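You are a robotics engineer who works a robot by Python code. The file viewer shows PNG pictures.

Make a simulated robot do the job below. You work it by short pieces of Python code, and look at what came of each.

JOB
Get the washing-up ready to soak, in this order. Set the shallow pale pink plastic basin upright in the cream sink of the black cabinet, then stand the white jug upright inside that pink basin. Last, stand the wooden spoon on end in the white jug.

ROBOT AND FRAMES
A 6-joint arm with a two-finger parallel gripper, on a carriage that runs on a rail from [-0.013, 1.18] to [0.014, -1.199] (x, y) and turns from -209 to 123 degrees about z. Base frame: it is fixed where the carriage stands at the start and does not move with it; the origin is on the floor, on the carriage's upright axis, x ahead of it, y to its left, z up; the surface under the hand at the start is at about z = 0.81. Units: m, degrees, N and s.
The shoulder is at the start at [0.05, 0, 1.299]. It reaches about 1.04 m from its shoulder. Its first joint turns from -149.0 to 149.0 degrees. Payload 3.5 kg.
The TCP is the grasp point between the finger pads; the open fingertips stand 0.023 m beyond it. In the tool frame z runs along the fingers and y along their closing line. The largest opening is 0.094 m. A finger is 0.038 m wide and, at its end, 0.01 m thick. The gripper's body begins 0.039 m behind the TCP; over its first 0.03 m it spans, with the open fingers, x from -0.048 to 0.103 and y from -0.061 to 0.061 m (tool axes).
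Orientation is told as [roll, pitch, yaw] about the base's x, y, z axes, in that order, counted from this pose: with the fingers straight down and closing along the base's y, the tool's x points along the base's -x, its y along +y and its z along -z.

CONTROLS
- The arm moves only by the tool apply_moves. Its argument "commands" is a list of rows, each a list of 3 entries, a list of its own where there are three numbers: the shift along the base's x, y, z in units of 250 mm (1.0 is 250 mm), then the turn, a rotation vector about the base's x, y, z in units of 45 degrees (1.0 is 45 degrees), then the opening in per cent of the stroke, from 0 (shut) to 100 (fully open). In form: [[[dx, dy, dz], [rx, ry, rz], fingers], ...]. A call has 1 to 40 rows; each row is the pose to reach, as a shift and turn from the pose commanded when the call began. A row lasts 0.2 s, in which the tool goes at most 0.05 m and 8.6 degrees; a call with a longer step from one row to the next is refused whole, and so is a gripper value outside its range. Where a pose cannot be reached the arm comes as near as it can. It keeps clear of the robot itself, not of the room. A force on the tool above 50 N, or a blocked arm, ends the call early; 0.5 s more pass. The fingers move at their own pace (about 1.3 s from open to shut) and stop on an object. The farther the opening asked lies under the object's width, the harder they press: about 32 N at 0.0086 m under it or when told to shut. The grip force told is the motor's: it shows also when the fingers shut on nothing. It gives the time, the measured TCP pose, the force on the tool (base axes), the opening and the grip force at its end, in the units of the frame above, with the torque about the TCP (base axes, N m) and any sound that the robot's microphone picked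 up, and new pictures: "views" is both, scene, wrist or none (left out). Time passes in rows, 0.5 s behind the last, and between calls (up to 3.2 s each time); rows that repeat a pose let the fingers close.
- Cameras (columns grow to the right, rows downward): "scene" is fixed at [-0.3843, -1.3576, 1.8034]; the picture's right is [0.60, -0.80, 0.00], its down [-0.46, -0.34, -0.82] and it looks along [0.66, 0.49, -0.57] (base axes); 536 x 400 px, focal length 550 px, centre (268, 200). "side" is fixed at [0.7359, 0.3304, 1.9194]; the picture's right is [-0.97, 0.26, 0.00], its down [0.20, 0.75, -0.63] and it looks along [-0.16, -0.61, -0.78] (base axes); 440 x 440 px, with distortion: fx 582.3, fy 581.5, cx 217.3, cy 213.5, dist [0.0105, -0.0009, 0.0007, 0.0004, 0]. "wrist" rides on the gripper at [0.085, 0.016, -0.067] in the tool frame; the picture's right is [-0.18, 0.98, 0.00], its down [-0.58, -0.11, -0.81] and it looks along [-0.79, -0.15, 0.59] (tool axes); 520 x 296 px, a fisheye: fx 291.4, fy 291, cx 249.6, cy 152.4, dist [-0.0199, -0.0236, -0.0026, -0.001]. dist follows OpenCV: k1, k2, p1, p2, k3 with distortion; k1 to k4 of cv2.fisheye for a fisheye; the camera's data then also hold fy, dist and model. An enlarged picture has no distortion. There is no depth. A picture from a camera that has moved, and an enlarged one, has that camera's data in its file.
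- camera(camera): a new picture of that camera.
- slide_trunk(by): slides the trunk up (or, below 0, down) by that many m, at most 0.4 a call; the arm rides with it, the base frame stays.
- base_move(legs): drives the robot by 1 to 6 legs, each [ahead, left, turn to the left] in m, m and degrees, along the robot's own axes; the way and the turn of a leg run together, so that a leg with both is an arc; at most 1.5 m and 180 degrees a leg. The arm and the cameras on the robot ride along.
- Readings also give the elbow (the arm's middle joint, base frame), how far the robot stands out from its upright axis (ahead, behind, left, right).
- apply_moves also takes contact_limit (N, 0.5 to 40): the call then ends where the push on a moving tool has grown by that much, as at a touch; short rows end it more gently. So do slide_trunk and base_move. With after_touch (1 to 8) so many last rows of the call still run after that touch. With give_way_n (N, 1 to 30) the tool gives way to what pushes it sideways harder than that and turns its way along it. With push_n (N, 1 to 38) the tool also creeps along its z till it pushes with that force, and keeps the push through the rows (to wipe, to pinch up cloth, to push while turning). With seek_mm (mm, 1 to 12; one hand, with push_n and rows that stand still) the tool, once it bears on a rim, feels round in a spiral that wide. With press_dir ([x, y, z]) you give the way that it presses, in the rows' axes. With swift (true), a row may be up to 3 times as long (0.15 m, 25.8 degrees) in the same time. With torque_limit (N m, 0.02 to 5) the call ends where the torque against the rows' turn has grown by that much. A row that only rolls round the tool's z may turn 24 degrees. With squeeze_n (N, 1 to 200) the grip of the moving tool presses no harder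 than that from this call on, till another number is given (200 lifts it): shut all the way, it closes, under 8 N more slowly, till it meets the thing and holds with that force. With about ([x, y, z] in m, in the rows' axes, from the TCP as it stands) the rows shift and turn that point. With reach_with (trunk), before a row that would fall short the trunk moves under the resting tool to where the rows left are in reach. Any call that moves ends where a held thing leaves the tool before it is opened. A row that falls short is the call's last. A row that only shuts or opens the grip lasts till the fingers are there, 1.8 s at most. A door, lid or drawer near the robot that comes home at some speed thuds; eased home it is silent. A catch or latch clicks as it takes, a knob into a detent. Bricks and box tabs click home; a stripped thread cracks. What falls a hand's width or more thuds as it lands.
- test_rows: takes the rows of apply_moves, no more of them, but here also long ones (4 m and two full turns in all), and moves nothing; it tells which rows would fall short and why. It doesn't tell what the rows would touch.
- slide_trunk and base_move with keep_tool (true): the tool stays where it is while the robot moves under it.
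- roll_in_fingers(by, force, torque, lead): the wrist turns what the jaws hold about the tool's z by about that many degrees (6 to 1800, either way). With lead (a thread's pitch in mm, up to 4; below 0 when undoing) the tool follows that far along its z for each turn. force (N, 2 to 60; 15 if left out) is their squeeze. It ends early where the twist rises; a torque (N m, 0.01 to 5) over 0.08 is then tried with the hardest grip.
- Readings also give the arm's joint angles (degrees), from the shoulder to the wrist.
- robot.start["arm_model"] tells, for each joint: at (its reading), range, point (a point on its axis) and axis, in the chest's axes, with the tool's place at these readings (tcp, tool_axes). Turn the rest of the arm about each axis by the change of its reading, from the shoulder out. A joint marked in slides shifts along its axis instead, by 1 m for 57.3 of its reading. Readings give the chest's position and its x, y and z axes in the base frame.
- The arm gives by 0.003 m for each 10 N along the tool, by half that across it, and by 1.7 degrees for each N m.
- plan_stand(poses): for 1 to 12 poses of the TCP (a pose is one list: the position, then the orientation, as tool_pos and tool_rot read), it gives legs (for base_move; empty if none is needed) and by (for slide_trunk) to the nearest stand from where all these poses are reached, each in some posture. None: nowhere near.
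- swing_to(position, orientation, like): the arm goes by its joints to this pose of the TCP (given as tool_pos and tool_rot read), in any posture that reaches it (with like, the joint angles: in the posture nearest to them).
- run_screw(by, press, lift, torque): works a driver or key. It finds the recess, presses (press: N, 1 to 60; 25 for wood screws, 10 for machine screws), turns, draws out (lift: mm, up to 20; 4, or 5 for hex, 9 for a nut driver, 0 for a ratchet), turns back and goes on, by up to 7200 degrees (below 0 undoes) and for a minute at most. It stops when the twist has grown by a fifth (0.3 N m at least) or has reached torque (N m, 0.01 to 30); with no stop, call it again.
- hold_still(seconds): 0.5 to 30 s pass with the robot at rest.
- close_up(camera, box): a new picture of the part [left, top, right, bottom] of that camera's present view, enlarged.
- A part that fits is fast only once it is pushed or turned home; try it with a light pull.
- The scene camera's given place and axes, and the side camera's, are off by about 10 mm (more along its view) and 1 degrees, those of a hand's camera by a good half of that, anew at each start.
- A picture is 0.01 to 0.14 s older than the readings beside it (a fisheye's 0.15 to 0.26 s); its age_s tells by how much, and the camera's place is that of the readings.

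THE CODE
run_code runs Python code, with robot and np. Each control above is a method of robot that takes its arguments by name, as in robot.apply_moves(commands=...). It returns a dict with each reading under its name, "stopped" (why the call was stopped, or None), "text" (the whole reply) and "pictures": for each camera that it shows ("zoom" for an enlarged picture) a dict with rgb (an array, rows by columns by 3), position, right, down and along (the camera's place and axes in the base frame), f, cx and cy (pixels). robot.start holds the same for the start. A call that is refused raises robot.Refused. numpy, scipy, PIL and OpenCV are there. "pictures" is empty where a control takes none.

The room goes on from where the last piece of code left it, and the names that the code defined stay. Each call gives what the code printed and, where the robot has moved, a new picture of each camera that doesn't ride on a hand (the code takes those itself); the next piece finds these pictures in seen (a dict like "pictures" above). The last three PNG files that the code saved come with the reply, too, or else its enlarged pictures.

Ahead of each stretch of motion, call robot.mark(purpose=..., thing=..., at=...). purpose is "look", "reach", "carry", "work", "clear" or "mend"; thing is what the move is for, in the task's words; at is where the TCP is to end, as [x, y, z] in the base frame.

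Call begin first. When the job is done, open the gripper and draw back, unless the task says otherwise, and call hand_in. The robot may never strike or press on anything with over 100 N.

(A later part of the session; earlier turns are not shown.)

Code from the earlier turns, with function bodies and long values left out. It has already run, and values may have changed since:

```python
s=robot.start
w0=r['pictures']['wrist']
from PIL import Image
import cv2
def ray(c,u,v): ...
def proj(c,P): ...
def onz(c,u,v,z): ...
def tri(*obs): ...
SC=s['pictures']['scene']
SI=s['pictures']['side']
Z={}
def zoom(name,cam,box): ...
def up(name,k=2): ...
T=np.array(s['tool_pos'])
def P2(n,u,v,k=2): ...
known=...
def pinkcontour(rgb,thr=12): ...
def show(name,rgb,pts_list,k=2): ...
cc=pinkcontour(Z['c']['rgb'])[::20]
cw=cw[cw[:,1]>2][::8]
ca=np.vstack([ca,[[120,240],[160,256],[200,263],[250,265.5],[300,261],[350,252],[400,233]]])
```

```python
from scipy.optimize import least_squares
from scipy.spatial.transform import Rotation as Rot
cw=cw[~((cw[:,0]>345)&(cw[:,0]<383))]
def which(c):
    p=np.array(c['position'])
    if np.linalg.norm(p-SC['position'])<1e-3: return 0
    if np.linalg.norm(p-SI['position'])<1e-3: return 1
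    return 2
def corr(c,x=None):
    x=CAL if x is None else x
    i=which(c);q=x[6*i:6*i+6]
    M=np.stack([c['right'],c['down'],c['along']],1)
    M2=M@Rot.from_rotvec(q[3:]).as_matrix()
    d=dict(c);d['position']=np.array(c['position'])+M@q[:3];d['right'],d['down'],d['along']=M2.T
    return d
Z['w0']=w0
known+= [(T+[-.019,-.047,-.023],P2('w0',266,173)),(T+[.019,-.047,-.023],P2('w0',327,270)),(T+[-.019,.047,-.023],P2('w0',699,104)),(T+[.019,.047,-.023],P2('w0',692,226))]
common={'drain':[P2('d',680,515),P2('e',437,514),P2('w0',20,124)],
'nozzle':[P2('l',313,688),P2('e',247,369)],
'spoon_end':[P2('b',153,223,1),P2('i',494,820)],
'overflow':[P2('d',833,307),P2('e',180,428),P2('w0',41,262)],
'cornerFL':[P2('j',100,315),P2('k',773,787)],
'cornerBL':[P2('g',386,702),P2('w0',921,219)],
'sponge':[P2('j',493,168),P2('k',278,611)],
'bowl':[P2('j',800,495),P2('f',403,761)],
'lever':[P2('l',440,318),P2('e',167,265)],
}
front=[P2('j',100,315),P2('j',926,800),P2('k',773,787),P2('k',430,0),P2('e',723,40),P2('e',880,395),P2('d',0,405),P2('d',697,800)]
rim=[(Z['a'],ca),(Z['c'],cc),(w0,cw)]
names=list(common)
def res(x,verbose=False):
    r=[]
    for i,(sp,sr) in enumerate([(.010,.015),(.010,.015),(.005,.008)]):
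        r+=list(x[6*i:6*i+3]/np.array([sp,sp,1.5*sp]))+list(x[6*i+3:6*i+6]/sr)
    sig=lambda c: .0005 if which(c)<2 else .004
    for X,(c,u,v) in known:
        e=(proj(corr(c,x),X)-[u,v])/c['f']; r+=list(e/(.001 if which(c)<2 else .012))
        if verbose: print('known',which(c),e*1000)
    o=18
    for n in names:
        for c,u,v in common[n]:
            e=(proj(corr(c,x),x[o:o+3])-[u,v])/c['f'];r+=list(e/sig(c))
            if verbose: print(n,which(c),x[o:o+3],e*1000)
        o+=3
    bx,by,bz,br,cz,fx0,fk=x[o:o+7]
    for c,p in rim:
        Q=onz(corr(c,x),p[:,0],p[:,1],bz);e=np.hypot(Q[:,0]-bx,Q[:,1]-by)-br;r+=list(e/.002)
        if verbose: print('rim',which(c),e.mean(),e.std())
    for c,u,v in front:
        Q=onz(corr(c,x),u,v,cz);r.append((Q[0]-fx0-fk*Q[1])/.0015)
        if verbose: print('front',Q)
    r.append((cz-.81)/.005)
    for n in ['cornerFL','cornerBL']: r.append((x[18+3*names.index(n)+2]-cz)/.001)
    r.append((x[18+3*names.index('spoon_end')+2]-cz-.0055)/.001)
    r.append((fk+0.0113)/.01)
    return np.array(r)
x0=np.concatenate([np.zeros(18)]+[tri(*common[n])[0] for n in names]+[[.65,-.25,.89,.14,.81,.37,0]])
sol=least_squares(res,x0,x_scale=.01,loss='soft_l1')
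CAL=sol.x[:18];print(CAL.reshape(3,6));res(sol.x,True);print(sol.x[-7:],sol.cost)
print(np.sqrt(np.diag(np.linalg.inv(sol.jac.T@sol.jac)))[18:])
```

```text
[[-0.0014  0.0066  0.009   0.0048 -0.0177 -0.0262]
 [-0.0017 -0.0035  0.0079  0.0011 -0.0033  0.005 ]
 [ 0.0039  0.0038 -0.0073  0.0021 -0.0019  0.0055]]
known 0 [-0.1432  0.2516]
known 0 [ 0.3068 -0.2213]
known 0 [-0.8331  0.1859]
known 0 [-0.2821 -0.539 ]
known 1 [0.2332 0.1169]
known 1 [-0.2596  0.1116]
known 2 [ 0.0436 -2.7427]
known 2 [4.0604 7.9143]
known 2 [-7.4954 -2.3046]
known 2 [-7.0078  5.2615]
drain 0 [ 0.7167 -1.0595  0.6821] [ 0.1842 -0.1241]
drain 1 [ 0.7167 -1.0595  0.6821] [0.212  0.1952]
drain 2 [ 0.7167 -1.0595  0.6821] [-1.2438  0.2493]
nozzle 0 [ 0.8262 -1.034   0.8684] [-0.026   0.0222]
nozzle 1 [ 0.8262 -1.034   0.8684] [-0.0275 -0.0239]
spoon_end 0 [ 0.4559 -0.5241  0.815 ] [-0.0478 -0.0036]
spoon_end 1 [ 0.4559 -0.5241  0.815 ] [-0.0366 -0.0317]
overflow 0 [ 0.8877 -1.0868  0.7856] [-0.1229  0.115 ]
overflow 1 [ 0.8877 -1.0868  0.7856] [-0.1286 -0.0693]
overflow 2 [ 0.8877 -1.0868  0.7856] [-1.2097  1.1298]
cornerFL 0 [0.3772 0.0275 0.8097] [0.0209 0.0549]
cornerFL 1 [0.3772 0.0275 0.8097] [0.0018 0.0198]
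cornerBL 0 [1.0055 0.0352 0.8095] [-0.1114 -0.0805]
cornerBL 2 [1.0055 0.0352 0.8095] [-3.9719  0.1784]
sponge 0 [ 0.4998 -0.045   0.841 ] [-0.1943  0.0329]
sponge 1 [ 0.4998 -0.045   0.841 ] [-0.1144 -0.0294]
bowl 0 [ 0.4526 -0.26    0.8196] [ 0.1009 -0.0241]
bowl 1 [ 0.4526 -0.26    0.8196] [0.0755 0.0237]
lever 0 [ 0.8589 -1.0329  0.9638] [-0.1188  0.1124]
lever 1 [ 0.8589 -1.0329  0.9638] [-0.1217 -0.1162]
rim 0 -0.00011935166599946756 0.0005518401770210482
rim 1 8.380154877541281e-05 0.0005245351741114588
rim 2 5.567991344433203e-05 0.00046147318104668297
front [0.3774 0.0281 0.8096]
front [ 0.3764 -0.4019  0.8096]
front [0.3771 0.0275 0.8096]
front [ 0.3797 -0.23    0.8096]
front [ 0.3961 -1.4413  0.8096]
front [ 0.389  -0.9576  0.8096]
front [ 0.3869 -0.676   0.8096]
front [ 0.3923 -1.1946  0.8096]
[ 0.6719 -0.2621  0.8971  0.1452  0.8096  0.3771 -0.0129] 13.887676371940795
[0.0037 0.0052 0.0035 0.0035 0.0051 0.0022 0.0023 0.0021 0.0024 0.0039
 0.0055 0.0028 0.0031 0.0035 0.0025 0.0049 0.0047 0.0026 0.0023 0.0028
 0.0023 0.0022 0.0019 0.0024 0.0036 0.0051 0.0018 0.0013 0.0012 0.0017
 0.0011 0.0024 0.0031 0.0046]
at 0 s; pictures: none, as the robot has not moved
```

```python
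def Q(n,u,v,z,k=2):
    c,uu,vv=P2(n,u,v,k);return onz(corr(c),uu,vv,z)
def TR(*o): return tri(*[(corr(c),u,v) for c,u,v in o])
def circ(c,r,z,n=60):
    a=np.linspace(0,2*np.pi,n,endpoint=False);return np.stack([c[0]+r*np.cos(a),c[1]+r*np.sin(a),np.full(n,z)],1)
def fitc(obs,x0,fix={}):
    def f(x):
        x=x.copy()
        e=[(x[k]-v)*100 for k,v in fix.items()]
        for c,u,v in obs:
            q=onz(corr(c),u,v,x[2]);e.append(np.hypot(q[0]-x[0],q[1]-x[1])-x[3])
        return np.array(e)
    o=least_squares(f,x0);return o.x,np.abs(o.fun).max()
print('flange in',fitc([P2('c',*p) for p in [(450,145),(773,420),(106,450),(200,238),(680,225),(320,720),(170,628)]]+[P2('a',*p) for p in [(175,355),(560,155),(895,315),(300,215),(780,192)]],[.67,-.26,.89,.13]))
print('floor',fitc([P2('c',*p) for p in [(460,337),(657,510),(450,706),(249,525),(310,390),(600,390),(310,658),(596,650)]]+[P2('a',*p) for p in [(560,388),(330,490),(765,462),(430,410),(680,405)]],[.67,-.26,.82,.08]))
# jug
jb=[P2('i',*p) for p in [(300,542),(380,592),(480,611),(580,592),(660,540)]]+[P2('b',*p,1) for p in [(175,328),(200,346),(235,353),(270,347),(300,328)]]
print('jug base',fitc(jb,[.42,-.63,.81,.055],{2:.812}))
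jc=fitc(jb,[.42,-.63,.81,.055],{2:.812})[0]
jr=[P2('b',*p,1) for p in [(153,100),(235,51.5),(318,98),(235,149),(180,65),(290,63),(180,135),(292,134)]]
print('jug rim',fitc(jr,[.42,-.63,1.0,.055],{0:jc[0]}))
print('handle low corner',TR(P2('i',125,370),P2('b',322,200,1)))
print('sink inner rim');
for p in [(284,335),(330,390),(490,472),(760,616),(1000,716),(450,158),(500,149),(560,165),(1060,370),(340,265)]: print(p,Q('d',*p,.82))
for p in [(175,200),(520,141),(570,160),(640,340),(160,240),(175,400),(470,645)]: print(p,Q('e',*p,.82))
print('floor');
for p in [(370,405),(470,300),(520,302),(830,432),(1040,540),(1055,590),(1000,710)]: print(p,Q('d',*p,.695))
for p in [(270,340),(510,298),(560,310),(585,360),(240,490)]: print(p,Q('e',*p,.695))
print('spout tip',TR(P2('l',320,590),P2('e',252,322)))
print('spoon', Q('f',420,819,.82),Q('f',378,704,.815),Q('f',235,340,.815),Q('j',850,535,.815))
zoom('m','scene',[230,100,340,220]);zoom('n','scene',[200,190,290,300]);up('m');up('n')
```

```text
flange in (array([ 0.6722, -0.2635,  0.8884,  0.1286]), np.float64(0.0017472577654783217))
floor (array([ 0.6717, -0.2623,  0.8129,  0.083 ]), np.float64(0.0012150580132406358))
jug base (array([ 0.4253, -0.6435,  0.812 ,  0.0527]), np.float64(0.0017043713542222033))
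jug rim (array([ 0.4253, -0.6453,  1.0155,  0.0594]), np.float64(0.0010562372910641118))
handle low corner (array([ 0.5179, -0.6521,  0.8653]), [0.0009923065874684466, 0.0009923065874685047])
sink inner rim
(284, 335) [ 0.5629 -0.7962  0.82  ]
(330, 390) [ 0.5354 -0.8534  0.82  ]
(490, 472) [ 0.536  -0.9798  0.82  ]
(760, 616) [ 0.5328 -1.1709  0.82  ]
(1000, 716) [ 0.5503 -1.3121  0.82  ]
(450, 158) [ 0.8267 -0.7819  0.82  ]
(500, 149) [ 0.8634 -0.8076  0.82  ]
(560, 165) [ 0.8749 -0.8562  0.82  ]
(1060, 370) [ 0.8808 -1.2487  0.82  ]
(340, 265) [ 0.6553 -0.7853  0.82  ]
(175, 200) [ 0.865 -1.32   0.82 ]
(520, 141) [ 0.5897 -1.3259  0.82  ]
(570, 160) [ 0.5555 -1.2894  0.82  ]
(640, 340) [ 0.5467 -1.0528  0.82  ]
(160, 240) [ 0.8802 -1.2708  0.82  ]
(175, 400) [ 0.8839 -1.0758  0.82  ]
(470, 645) [ 0.7167 -0.7753  0.82  ]
floor
(370, 405) [ 0.6587 -0.8227  0.695 ]
(470, 300) [ 0.8187 -0.8215  0.695 ]
(520, 302) [ 0.8428 -0.8554  0.695 ]
(830, 432) [ 0.8576 -1.1167  0.695 ]
(1040, 540) [ 0.8465 -1.2791  0.695 ]
(1055, 590) [ 0.8048 -1.3022  0.695 ]
(1000, 710) [ 0.675  -1.3051  0.695 ]
(270, 340) [ 0.8192 -1.2911  0.695 ]
(510, 298) [ 0.6192 -1.293   0.695 ]
(560, 310) [ 0.5817 -1.266   0.695 ]
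(585, 360) [ 0.5736 -1.1966  0.695 ]
(240, 490) [ 0.8606 -1.1136  0.695 ]
spout tip (array([ 0.8144, -1.0332,  0.9069]), [0.0004329660106110089, 0.0004329660106109538])
spoon [ 0.455  -0.2291  0.82  ] [ 0.4529 -0.295   0.815 ] [ 0.4551 -0.5257  0.815 ] [ 0.4517 -0.2848  0.815 ]
m (400, 536, 3) {'position': array([-0.3843, -1.3576,  1.8034]), 'right': array([ 0.5952, -0.8036,  0.    ]), 'down': array([-0.457 , -0.3385, -0.8225]), 'along': array([ 0.661 ,  0.4896, -0.5687]), 'f': 1831.7, 'cx': 211.3, 'cy': 333.3, 'age_s': 0.128}
n (400, 536, 3) {'position': array([-0.3843, -1.3576,  1.8034]), 'right': array([ 0.5952, -0.8036,  0.    ]), 'down': array([-0.457 , -0.3385, -0.8225]), 'along': array([ 0.661 ,  0.4896, -0.5687]), 'f': 1998.2, 'cx': 351.6, 'cy': 36.4, 'age_s': 0.128}
at 0 s; pictures: m.png, n.png
```

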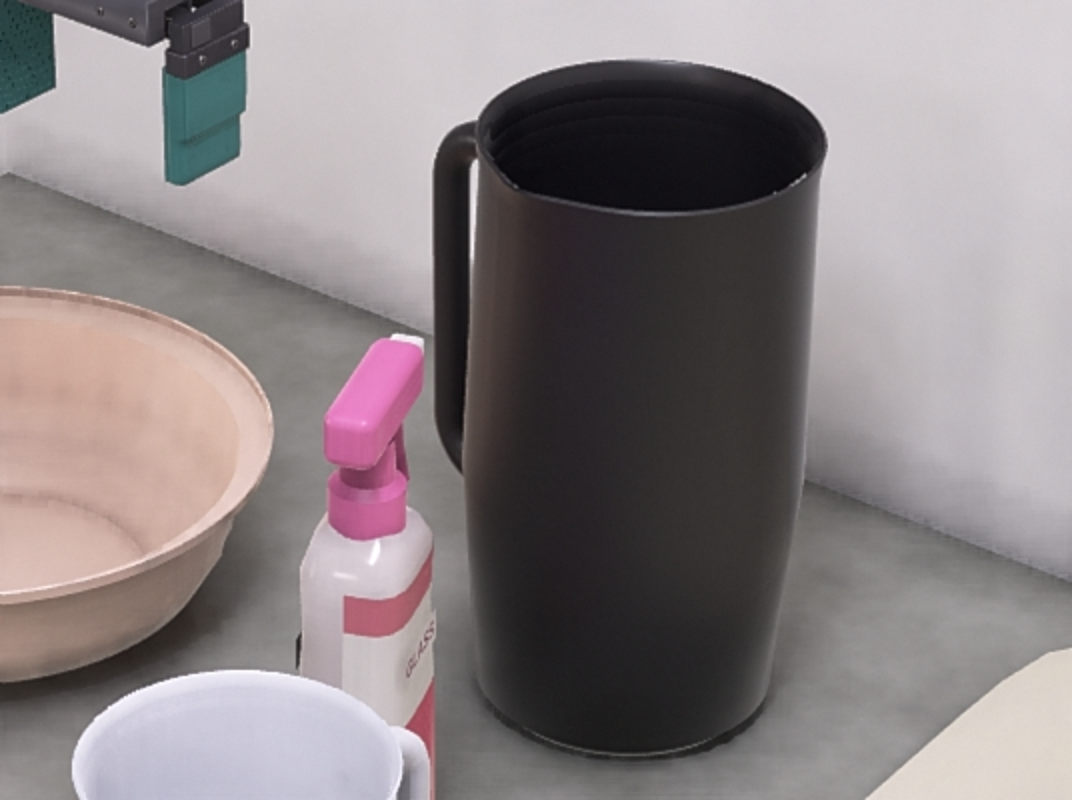

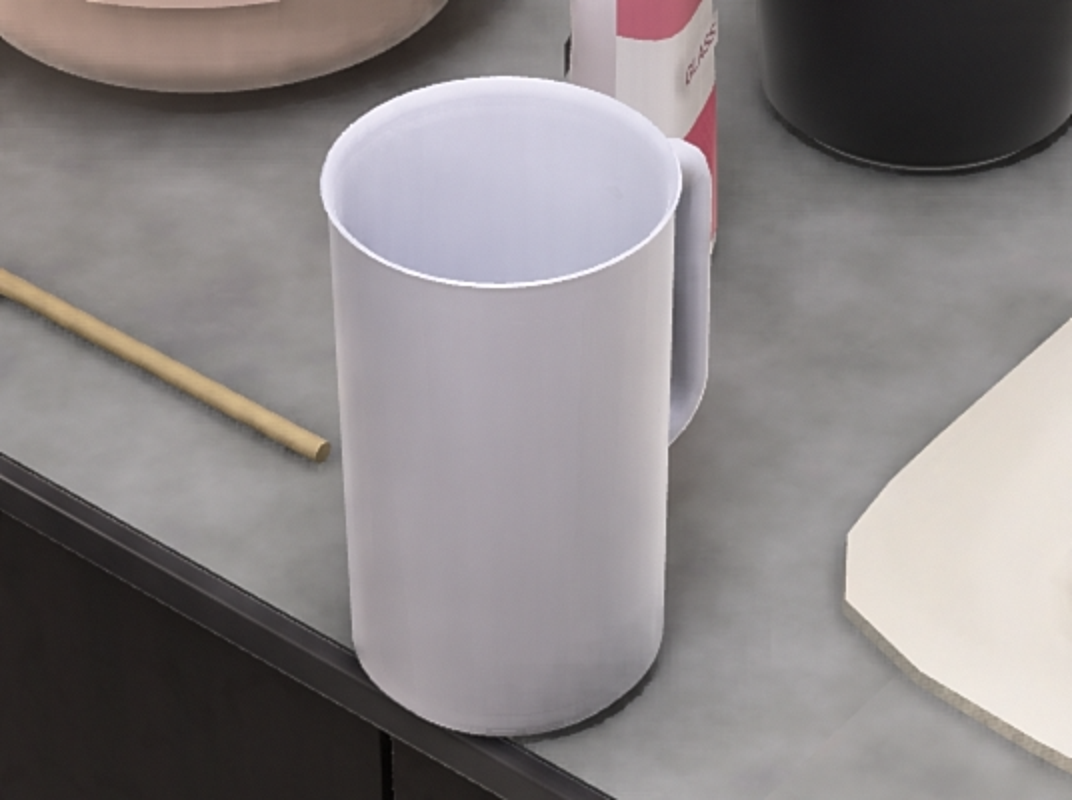

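```python
print('black jug',fitc([P2('m',*p) for p in [(476,130),(650,59),(827,145),(660,215),(560,72),(770,85),(780,196)]]+[P2('e',*p) for p in [(133,625),(300,501),(440,575),(270,714),(180,540),(170,688),(380,675)]],[.8,-.55,1.1,.08]))
print('spray head back',TR(P2('m',348,430),P2('w0',62,85)),'nozzle',TR(P2('m',410,345),P2('w0',185,195)))
print('spray base',Q('h',275,830,.815),Q('h',618,810,.815))
# orthographic views
def ortho(cams,z,xr,yr,ppm=1500,name='or.png'):
    xs=np.arange(xr[1],xr[0],-1/ppm);ys=np.arange(yr[1],yr[0],-1/ppm)
    X,Y=np.meshgrid(xs,ys,indexing='ij');P=np.stack([X.ravel(),Y.ravel(),np.full(X.size,z)],1)
    out=[]
    for c in cams:
        uv=proj(corr(c),P).reshape(*X.shape,2).astype(np.float32)
        im=cv2.remap(c['rgb'],uv[...,0],uv[...,1],cv2.INTER_CUBIC)
        for gx in np.arange(np.ceil(xr[0]*20)/20,xr[1],.05):
            i=int((xr[1]-gx)*ppm);cv2.line(im,(0,i),(12,i),(255,0,0),1);cv2.putText(im,'%.2f'%gx,(14,i+4),0,.4,(255,0,0),1)
            for gy in np.arange(np.ceil(yr[0]*20)/20,yr[1],.05):
                j=int((yr[1]-gy)*ppm);cv2.circle(im,(j,i),1,(255,0,0),-1);cv2.putText(im,'%.2f'%gy,(j-20,12),0,.4,(255,0,0),1)
        out.append(im)
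    Image.fromarray(np.vstack(out)).save(name)
ortho([Z['d'],Z['e']],.82,(.45,1.02),(-1.45,-.65),1000,'or.png')
ortho([Z['d'],Z['e']],.69,(.45,1.02),(-1.45,-.65),1000,'or2.png')
print(robot.test_rows(commands=[[[0,0,-.2],[0,0,0],100],[[0,0,-.9],[0,0,0],100]])['text'])
print(robot.plan_stand(poses=[[.7,-.93,.78,0,0,0]])['text'])
```

```text
black jug (array([ 0.8053, -0.5551,  1.0938,  0.075 ]), np.float64(0.0024074201694599395))
spray head back (array([ 0.604 , -0.549 ,  1.0357]), [0.0015177897842159494, 0.0015177897842158156]) nozzle (array([ 0.6761, -0.5245,  1.0351]), [0.0009829007606467575, 0.0009829007606469594])
spray base [ 0.6634 -0.544   0.815 ] [ 0.59   -0.5296  0.815 ]
would fall short: row 1, 2 (row 1: the arm can't take that pose from this posture; short by 0.049 m and 0.0 degrees; no clear posture reaches the last pose from here; with reach_with the robot looks for a place from which the rows are in reach)
legs: None
by: None
at 0 s; pictures: scene, side, or.png, or2.png
```

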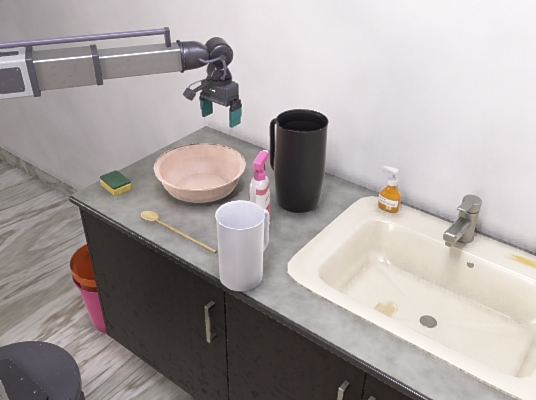

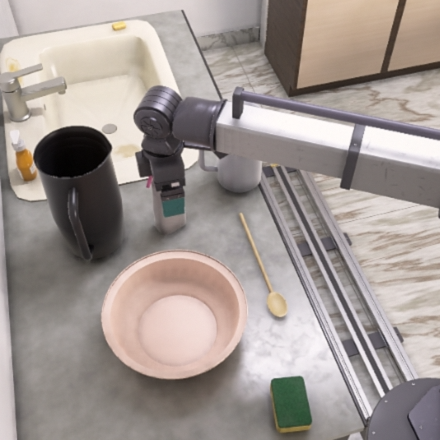

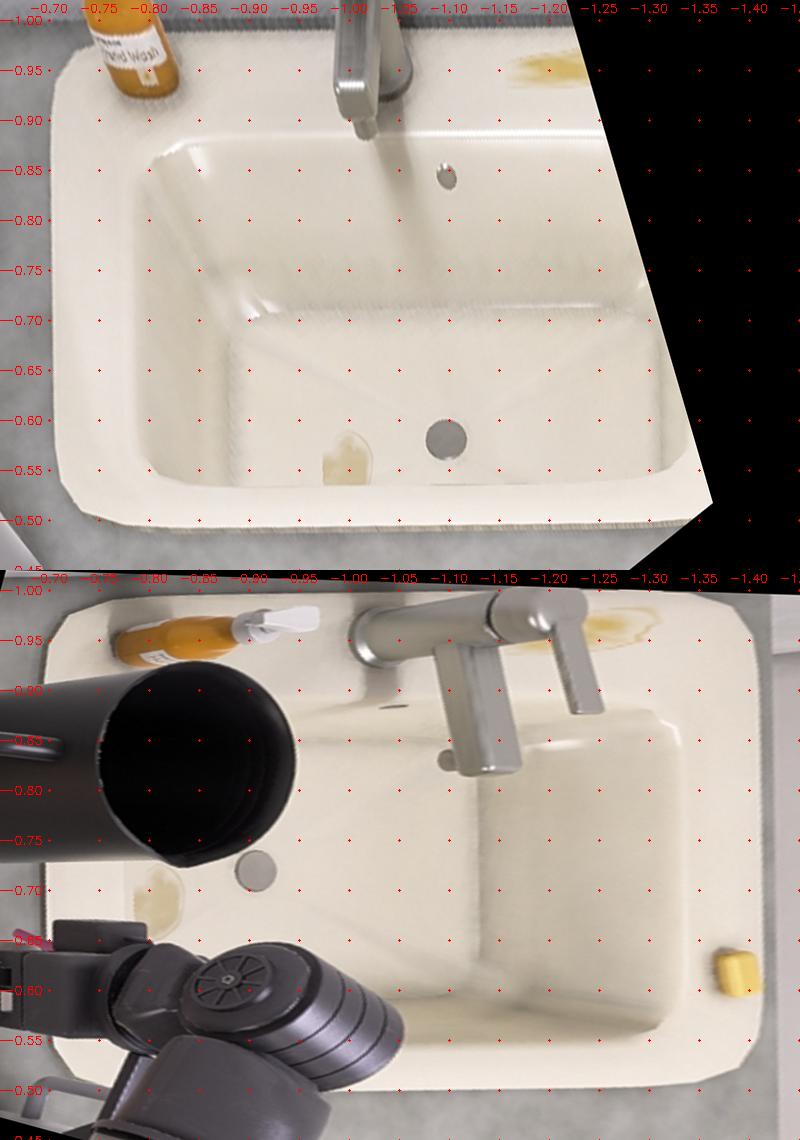

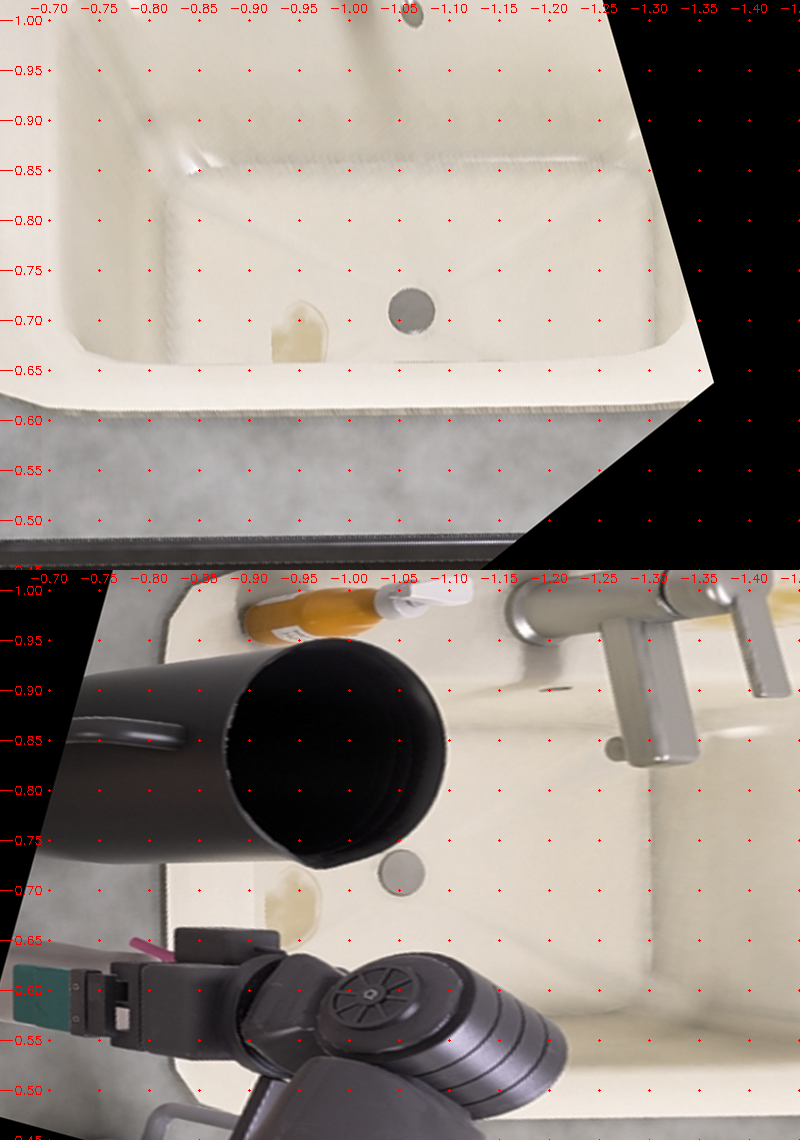

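```python
for row in [[[0,0,-.02],[0,0,0],100],[[0,0,-.06],[0,0,0],100],[[0,0,.1],[0,0,0],100],[[0,.5,0],[0,0,0],100],[[0,.5,0],[0,0,2],100],[[0,0,0],[.5,0,0],100],[[-.8,0,0],[0,0,0],100],[[-1.2,1.5,0],[0,0,0],100]]:
    r=robot.test_rows(commands=[row]);print(row,r['text'])
print({k:v for k,v in r.items()})
for p in [[.7,-.93,1.1263,0,0,0],[.6445,-.3867,1.0263,0,0,0],[.6445,-.3867,1.0063,0,0,0],[.6445,-.3867,0.9763,0,0,0],[.6445,-.3867,0.88,0,0,0]]:
    print(p,robot.plan_stand(poses=[p])['text'])
print([m for m in dir(robot) if not m.startswith('_')])
```

```text
[[0, 0, -0.02], [0, 0, 0], 100] would fall short: row 1 (row 1: the arm can't take that pose from this posture; short by 0.005 m and 0.0 degrees; no clear posture reaches the last pose from here; with reach_with the robot looks for a place from which the rows are in reach)
[[0, 0, -0.06], [0, 0, 0], 100] would fall short: row 1 (row 1: the arm can't take that pose from this posture; short by 0.015 m and 0.0 degrees; no clear posture reaches the last pose from here; with reach_with the robot looks for a place from which the rows are in reach)
[[0, 0, 0.1], [0, 0, 0], 100] would fall short: row 1 (row 1: the arm can't take that pose from this posture; short by 0.025 m and 0.0 degrees; no clear posture reaches the last pose from here; with reach_with the robot looks for a place from which the rows are in reach)
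[[0, 0.5, 0], [0, 0, 0], 100] every row is in reach
[[0, 0.5, 0], [0, 0, 2], 100] every row is in reach
[[0, 0, 0], [0.5, 0, 0], 100] would fall short: row 1 (row 1: the arm can't take that pose from this posture; short by 0.001 m and 16.0 degrees; no clear posture reaches the last pose from here; it does with the tool turned by [-15.0, 0.0, 0.0] degrees about the base axes; with reach_with the robot looks for a place from which the rows are in reach)
[[-0.8, 0, 0], [0, 0, 0], 100] every row is in reach
[[-1.2, 1.5, 0], [0, 0, 0], 100] would fall short: row 1 (row 1: joint 2, 3 at its end (1 is at the shoulder); short by 0.147 m and 0.0 degrees; no clear posture reaches the last pose from here; with reach_with the robot looks for a place from which the rows are in reach)
{'stopped': None, 'text': 'would fall short: row 1 (row 1: joint 2, 3 at its end (1 is at the shoulder); short by 0.147 m and 0.0 degrees; no clear posture reaches the last pose from here; with reach_with the robot looks for a place from which the rows are in reach)', 'would fall short': 'row 1 (row 1: joint 2, 3 at its end (1 is at the shoulder); short by 0.147 m and 0.0 degrees; no clear posture reaches the last pose from here; with reach_with the robot looks for a place from which the rows are in reach)', 'pictures': {}}
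[0.7, -0.93, 1.1263, 0, 0, 0] legs: [[0.0077, -0.6706, 0.0]]
by: 0.0
[0.6445, -0.3867, 1.0263, 0, 0, 0] legs: [[0.0007, -0.0639, 0.0]]
by: -0.1
[0.6445, -0.3867, 1.0063, 0, 0, 0] legs: None
by: None
[0.6445, -0.3867, 0.9763, 0, 0, 0] legs: None
by: None
[0.6445, -0.3867, 0.88, 0, 0, 0] legs: None
by: None
['Refused', 'start']
at 0 s; pictures: scene, side
```

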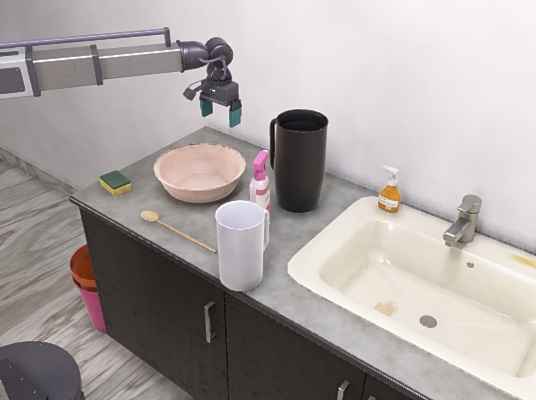

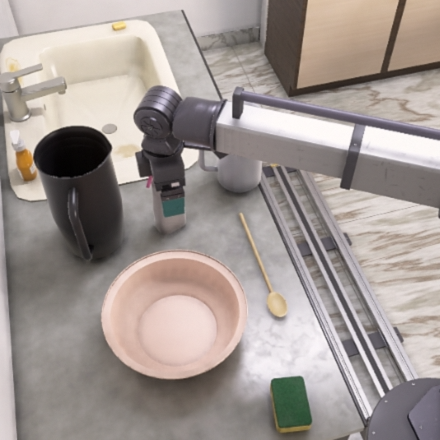

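```python
zoom('a2','scene',[148,150,208,205]);up('a2')
zoom('a3','scene',[200,145,260,200]);up('a3')
BC=np.array([.6719,-.2621])
cfull=pinkcontour(Z['a']['rgb'],10);cfull=cfull[cfull[:,1]>150]
for z in np.arange(.90,.808,-.005):
    q=onz(corr(Z['a']),cfull[:,0],cfull[:,1],z);d=np.hypot(*(q[:,:2]-BC).T)
    L=cfull[:,0]<265
    print('%.3f %.4f %.4f'%(z,d[L].min(),d[~L].min()))
```

```text
a2 (400, 536, 3) {'position': array([-0.3843, -1.3576,  1.8034]), 'right': array([ 0.5952, -0.8036,  0.    ]), 'down': array([-0.457 , -0.3385, -0.8225]), 'along': array([ 0.661 ,  0.4896, -0.5687]), 'f': 3996.3, 'cx': 922.5, 'cy': 363.6, 'age_s': 0.128}
a3 (400, 536, 3) {'position': array([-0.3843, -1.3576,  1.8034]), 'right': array([ 0.5952, -0.8036,  0.    ]), 'down': array([-0.457 , -0.3385, -0.8225]), 'along': array([ 0.661 ,  0.4896, -0.5687]), 'f': 3996.3, 'cx': 544.4, 'cy': 400.0, 'age_s': 0.128}
0.900 0.1436 0.1454
0.895 0.1441 0.1444
0.890 0.1428 0.1428
0.885 0.1392 0.1394
0.880 0.1359 0.1363
0.875 0.1330 0.1334
0.870 0.1305 0.1308
0.865 0.1285 0.1287
0.860 0.1269 0.1269
0.855 0.1255 0.1251
0.850 0.1236 0.1231
0.845 0.1219 0.1215
0.840 0.1191 0.1190
0.835 0.1164 0.1158
0.830 0.1127 0.1123
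0.825 0.1059 0.1056
0.820 0.0989 0.0984
0.815 0.0920 0.0912
0.810 0.0852 0.0840
at 0 s; pictures: a2.png, a3.png
```

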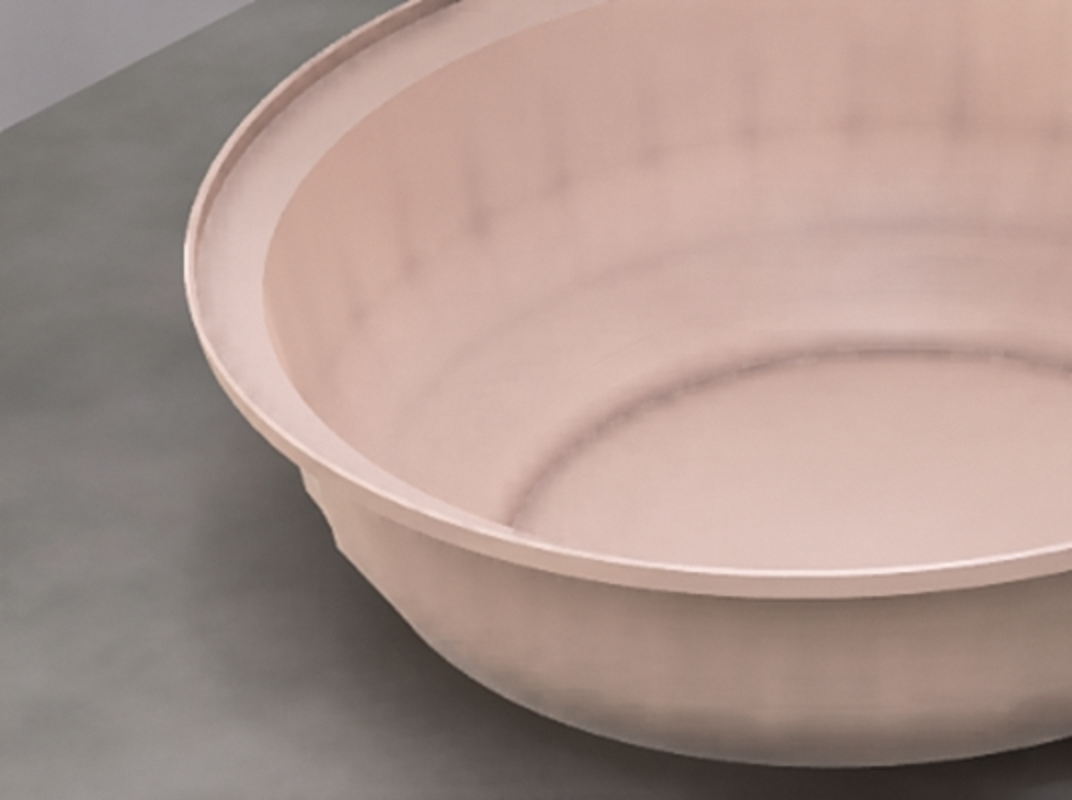

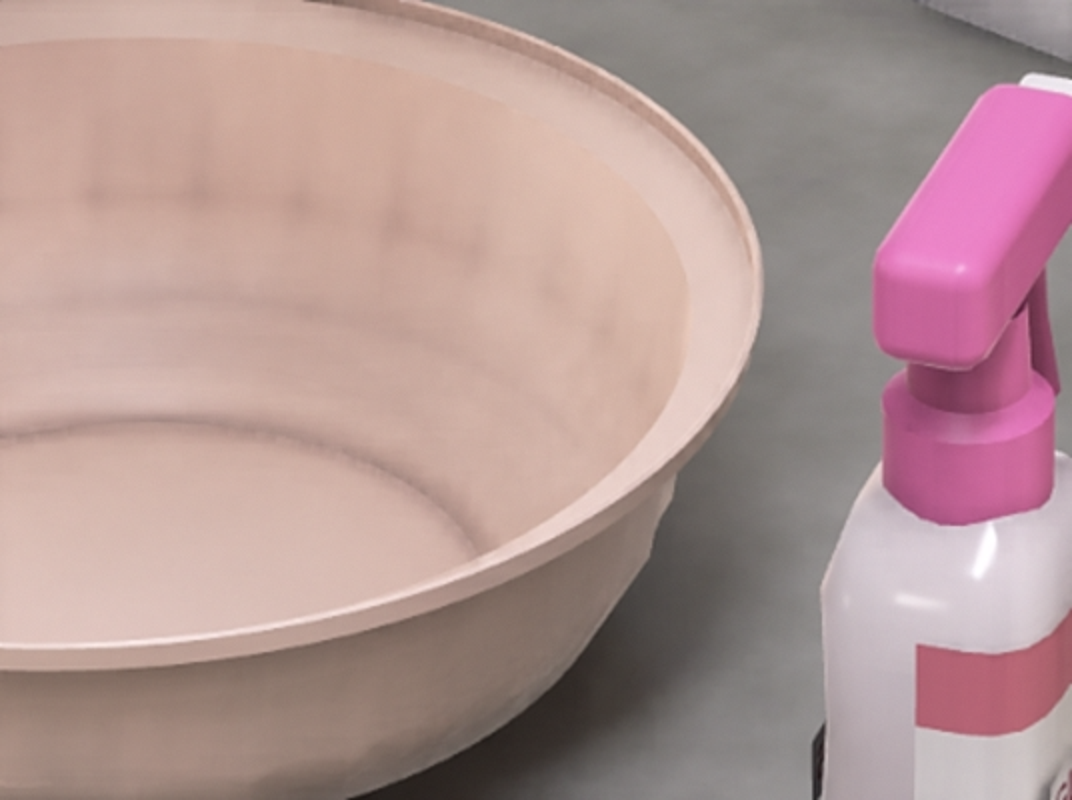

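```python
R0=np.diag([-1.,1,-1]);LT=.172
last=s
def st(r,show=True):
    global last
    last=r
    if show: print({k:r.get(k) for k in ['stopped','time','tool_pos','tool_rot','wrist_force','torque','width','grip_force','joint angles','chest position','robot x, y, heading']})
    extra=[l for l in r['text'].split('\n') if l.split(':')[0] not in ['time','tool_pos','tool_rot','wrist_force','torque','width','grip_force','joint angles','elbow','trunk travel left (down, up)','robot x, y, heading','stands out','chest position','chest axes']]
    if extra: print('  >>',extra)
    return r
def E(rpy): return Rot.from_euler('xyz',rpy,degrees=True)
def rows_to(xy,Rg,grip,vmax=.045,wmax=7.5,via=None,nmin=3):
    p0=np.array(last['tool_pos']);Ra=E(last['tool_rot'])
    if Rg is None: Rg=Ra
    zz=lambda R:R.apply([0,0,-1.])
    W0=p0-LT*zz(Ra);W1=np.array([*(np.array(xy)-LT*zz(Rg)[:2]),W0[2]])
    Wm=(W0+W1)/2 if via is None else np.array([*via,W0[2]])
    rv=(Rg*Ra.inv()).as_rotvec()
    for n in range(nmin,41):
        t=np.arange(0,n+1)/n;u=t*t*(3-2*t)
        P=np.array([(1-a)**2*W0+2*a*(1-a)*Wm+a*a*W1+LT*zz(Rot.from_rotvec(rv*a)*Ra)-p0 for a in u])
        if np.linalg.norm(np.diff(P,axis=0),axis=1).max()<=vmax and np.degrees(np.linalg.norm(rv))*np.diff(u).max()<=wmax: break
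    return [[(P[i]/.25).tolist(),(np.degrees(rv*u[i])/45).tolist(),grip] for i in range(1,n+1)]
GB=np.array([.672,-.1304,.8805]);RB=E([-28,0,0])
rows=rows_to(GB[:2],RB,100)
t=robot.test_rows(commands=rows)['text'];print(len(rows),t)
if t.startswith('every'):
    robot.mark(purpose='reach',thing='pale pink plastic basin',at=GB.tolist())
    st(robot.apply_moves(commands=rows))
    st(robot.slide_trunk(by=.975-last['tool_pos'][2]))
    w1=robot.camera(camera='wrist')['pictures']['wrist'];Z['w1']=w1
    show('o1.png',w1['rgb'],[proj(corr(w1),circ(BC,.1452,.8971))])
```

```text
9 every row is in reach
{'stopped': None, 'time': 2.4, 'tool_pos': [0.6732, -0.1292, 1.1473], 'tool_rot': [-27.9, -0.1, -0.3], 'wrist_force': [-0.1, -0.3, -0.4], 'torque': [0.01, 0.0, 0.03], 'width': 0.094, 'grip_force': 0.1, 'joint angles': [4.5, 0.0, 5.0, 7.9, -27.8, -88.0, -3.7], 'chest position': [-0.0003, -0.0, 1.2993], 'robot x, y, heading': [0.001, 0.001, 0.3]}
  >> ["joints allow a turn about the tool's z of: [170.0, -160.0]"]
{'stopped': None, 'time': 4.8, 'tool_pos': [0.6709, -0.1286, 0.9752], 'tool_rot': [-27.9, 0.0, -0.3], 'wrist_force': [-0.4, 0.0, -0.4], 'torque': [0.01, 0.03, -0.01], 'width': 0.094, 'grip_force': 0.1, 'joint angles': [4.5, 0.0, 5.0, 7.9, -27.8, -88.0, -3.7], 'chest position': [-0.0009, 0.0006, 1.1265], 'robot x, y, heading': [0.001, 0.001, 0.3]}
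at 5 s; pictures: scene, side, o1.png
```

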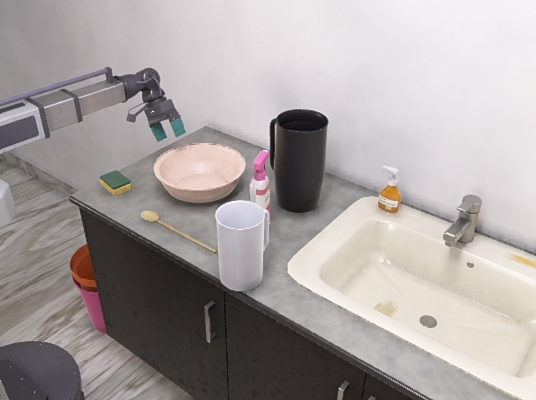

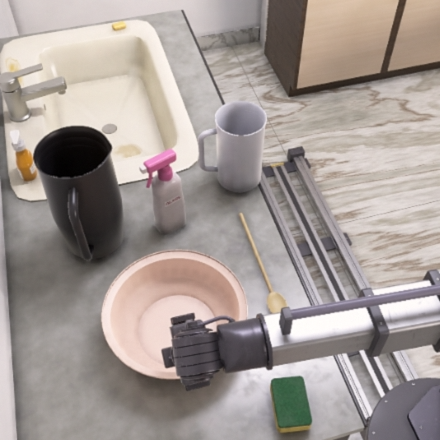

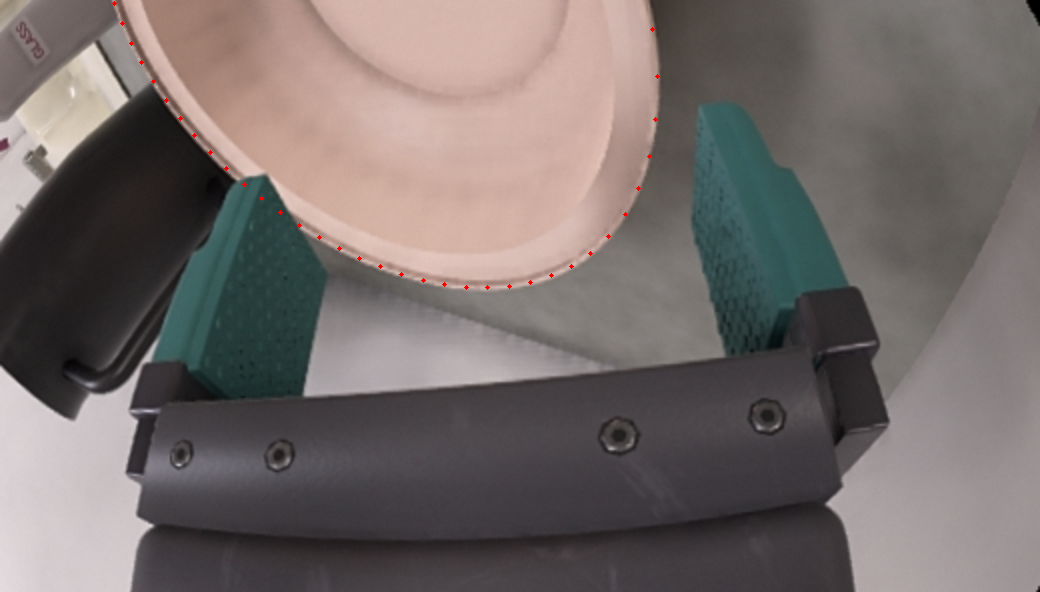

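```python
def zoom(name,cam,box,k=2):
    z=robot.close_up(camera=cam,box=box)['pictures']['zoom'];Z[name]=z;up(name,k);return z
zoom('sj','side',[180,90,290,200]);zoom('ss','side',[0,0,220,220])
st(robot.slide_trunk(by=GB[2]-last['tool_pos'][2]))
if last['stopped'] is None:
    st(robot.apply_moves(commands=[[[0,0,0],[0,0,0],0]],views='wrist'))
    w=last['pictures']['wrist'];Z['w2']=w
    show('o1.png',w['rgb'],[proj(corr(w),circ(BC,.1452,.8971))])
```

```text
{'stopped': None, 'time': 6.5, 'tool_pos': [0.6722, -0.1284, 0.8806], 'tool_rot': [-27.8, 0.0, -0.3], 'wrist_force': [0.1, 0.7, -0.2], 'torque': [-0.01, 0.02, -0.02], 'width': 0.094, 'grip_force': 0.0, 'joint angles': [4.5, 0.0, 5.0, 7.9, -27.8, -88.0, -3.7], 'chest position': [-0.0001, -0.0006, 1.0328], 'robot x, y, heading': [0.001, 0.001, 0.3]}
{'stopped': None, 'time': 8.1, 'tool_pos': [0.6722, -0.1283, 0.8805], 'tool_rot': [-27.9, 0.0, -0.1], 'wrist_force': [0.9, -0.7, 0.0], 'torque': [0.0, 0.01, 0.0], 'width': 0.0001, 'grip_force': 22.6, 'joint angles': [4.5, 0.0, 5.0, 7.9, -27.8, -87.9, -3.9], 'chest position': [-0.0001, -0.0006, 1.0328], 'robot x, y, heading': [0.001, 0.001, 0.3]}
  >> ['mean force: [0.02, -0.14, -0.21]', "joints allow a turn about the tool's z of: [170.0, -160.0]"]
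at 8 s; pictures: scene, side, sj.png, ss.png, o1.png
```

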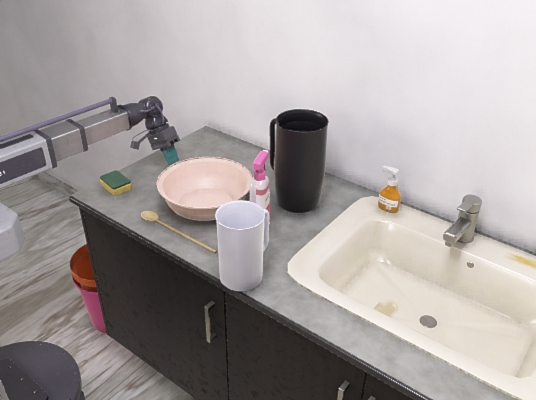

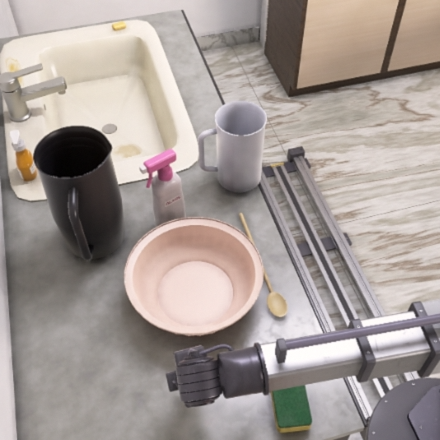

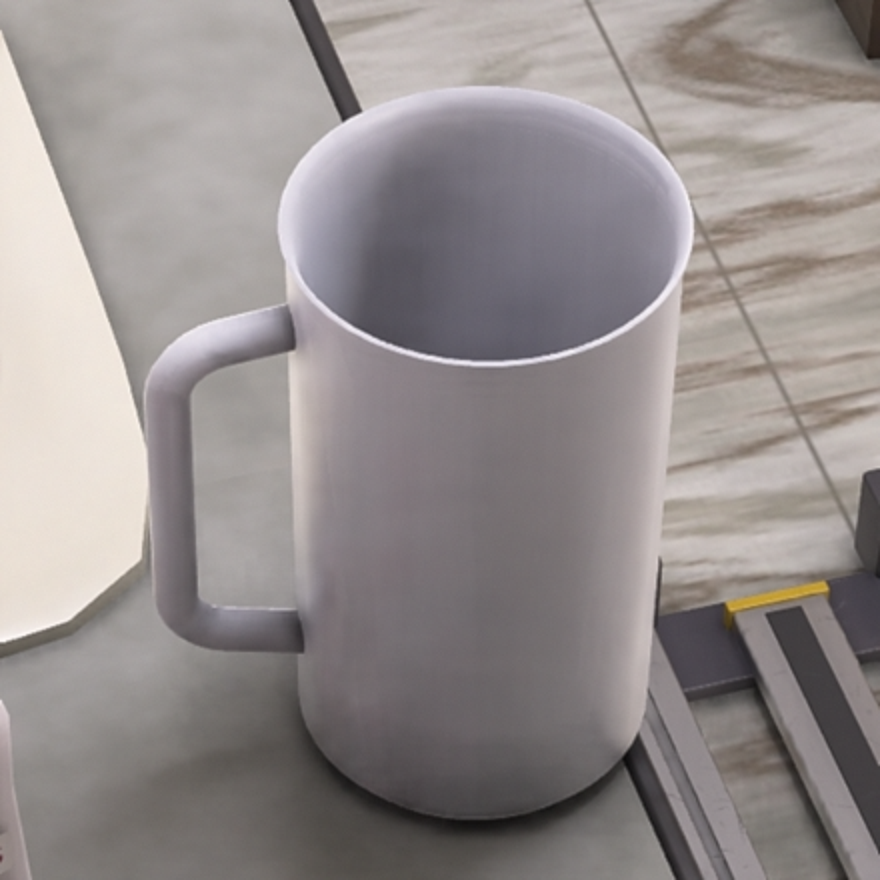

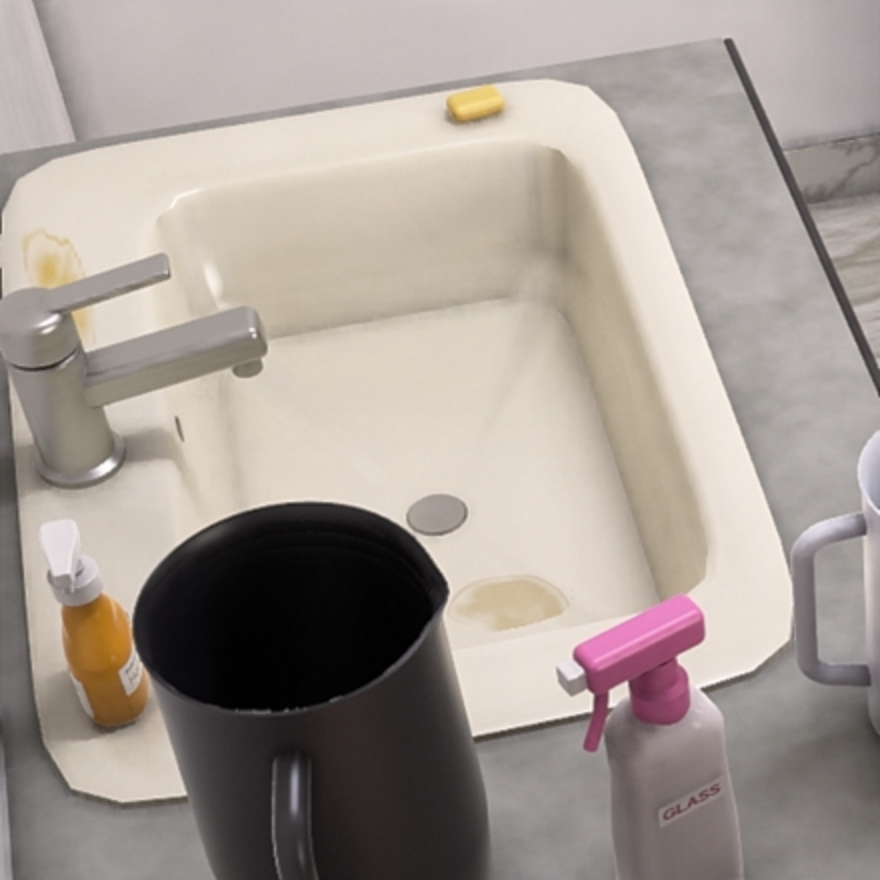

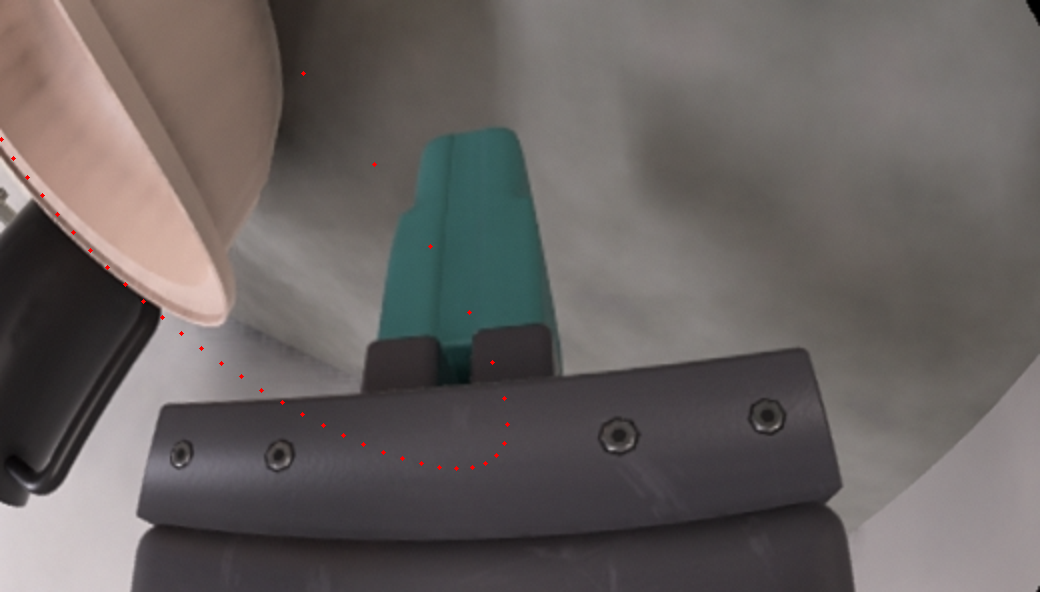

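```python
zoom('c2','side',[110,195,280,365]);zoom('a4','scene',[140,130,280,235])
w3=robot.camera(camera='wrist')['pictures']['wrist'];Z['w3']=w3
c2=pinkcontour(Z['c2']['rgb'],14)[::15]
obs=[(Z['c2'],u,v) for u,v in c2 if u<330]
print(fitc(obs,[.64,-.33,.897,.145],{2:.8971}))
B2=fitc(obs,[.64,-.33,.897,.145],{2:.8971})[0]
a=np.vstack([Z['w2']['rgb'],w3['rgb']])
p=proj(corr(w3),circ(B2,.1452,.8971,120));p=p[(p[:,1]>0)&(p[:,1]<296)]
show('o1.png',a,[p,p+[0,296]])
z=robot.close_up(camera='side',box=[0,0,220,220])['pictures']['zoom']
d=np.abs(z['rgb'].astype(float)-Z['ss']['rgb']).max(2);print('diff near spray',(d[290:430,270:380]>40).sum())
```

```text
(array([ 0.6134, -0.3388,  0.8971,  0.1458]), np.float64(0.0014833642575685368))
diff near spray 0
at 8 s; pictures: c2.png, a4.png, o1.png
```

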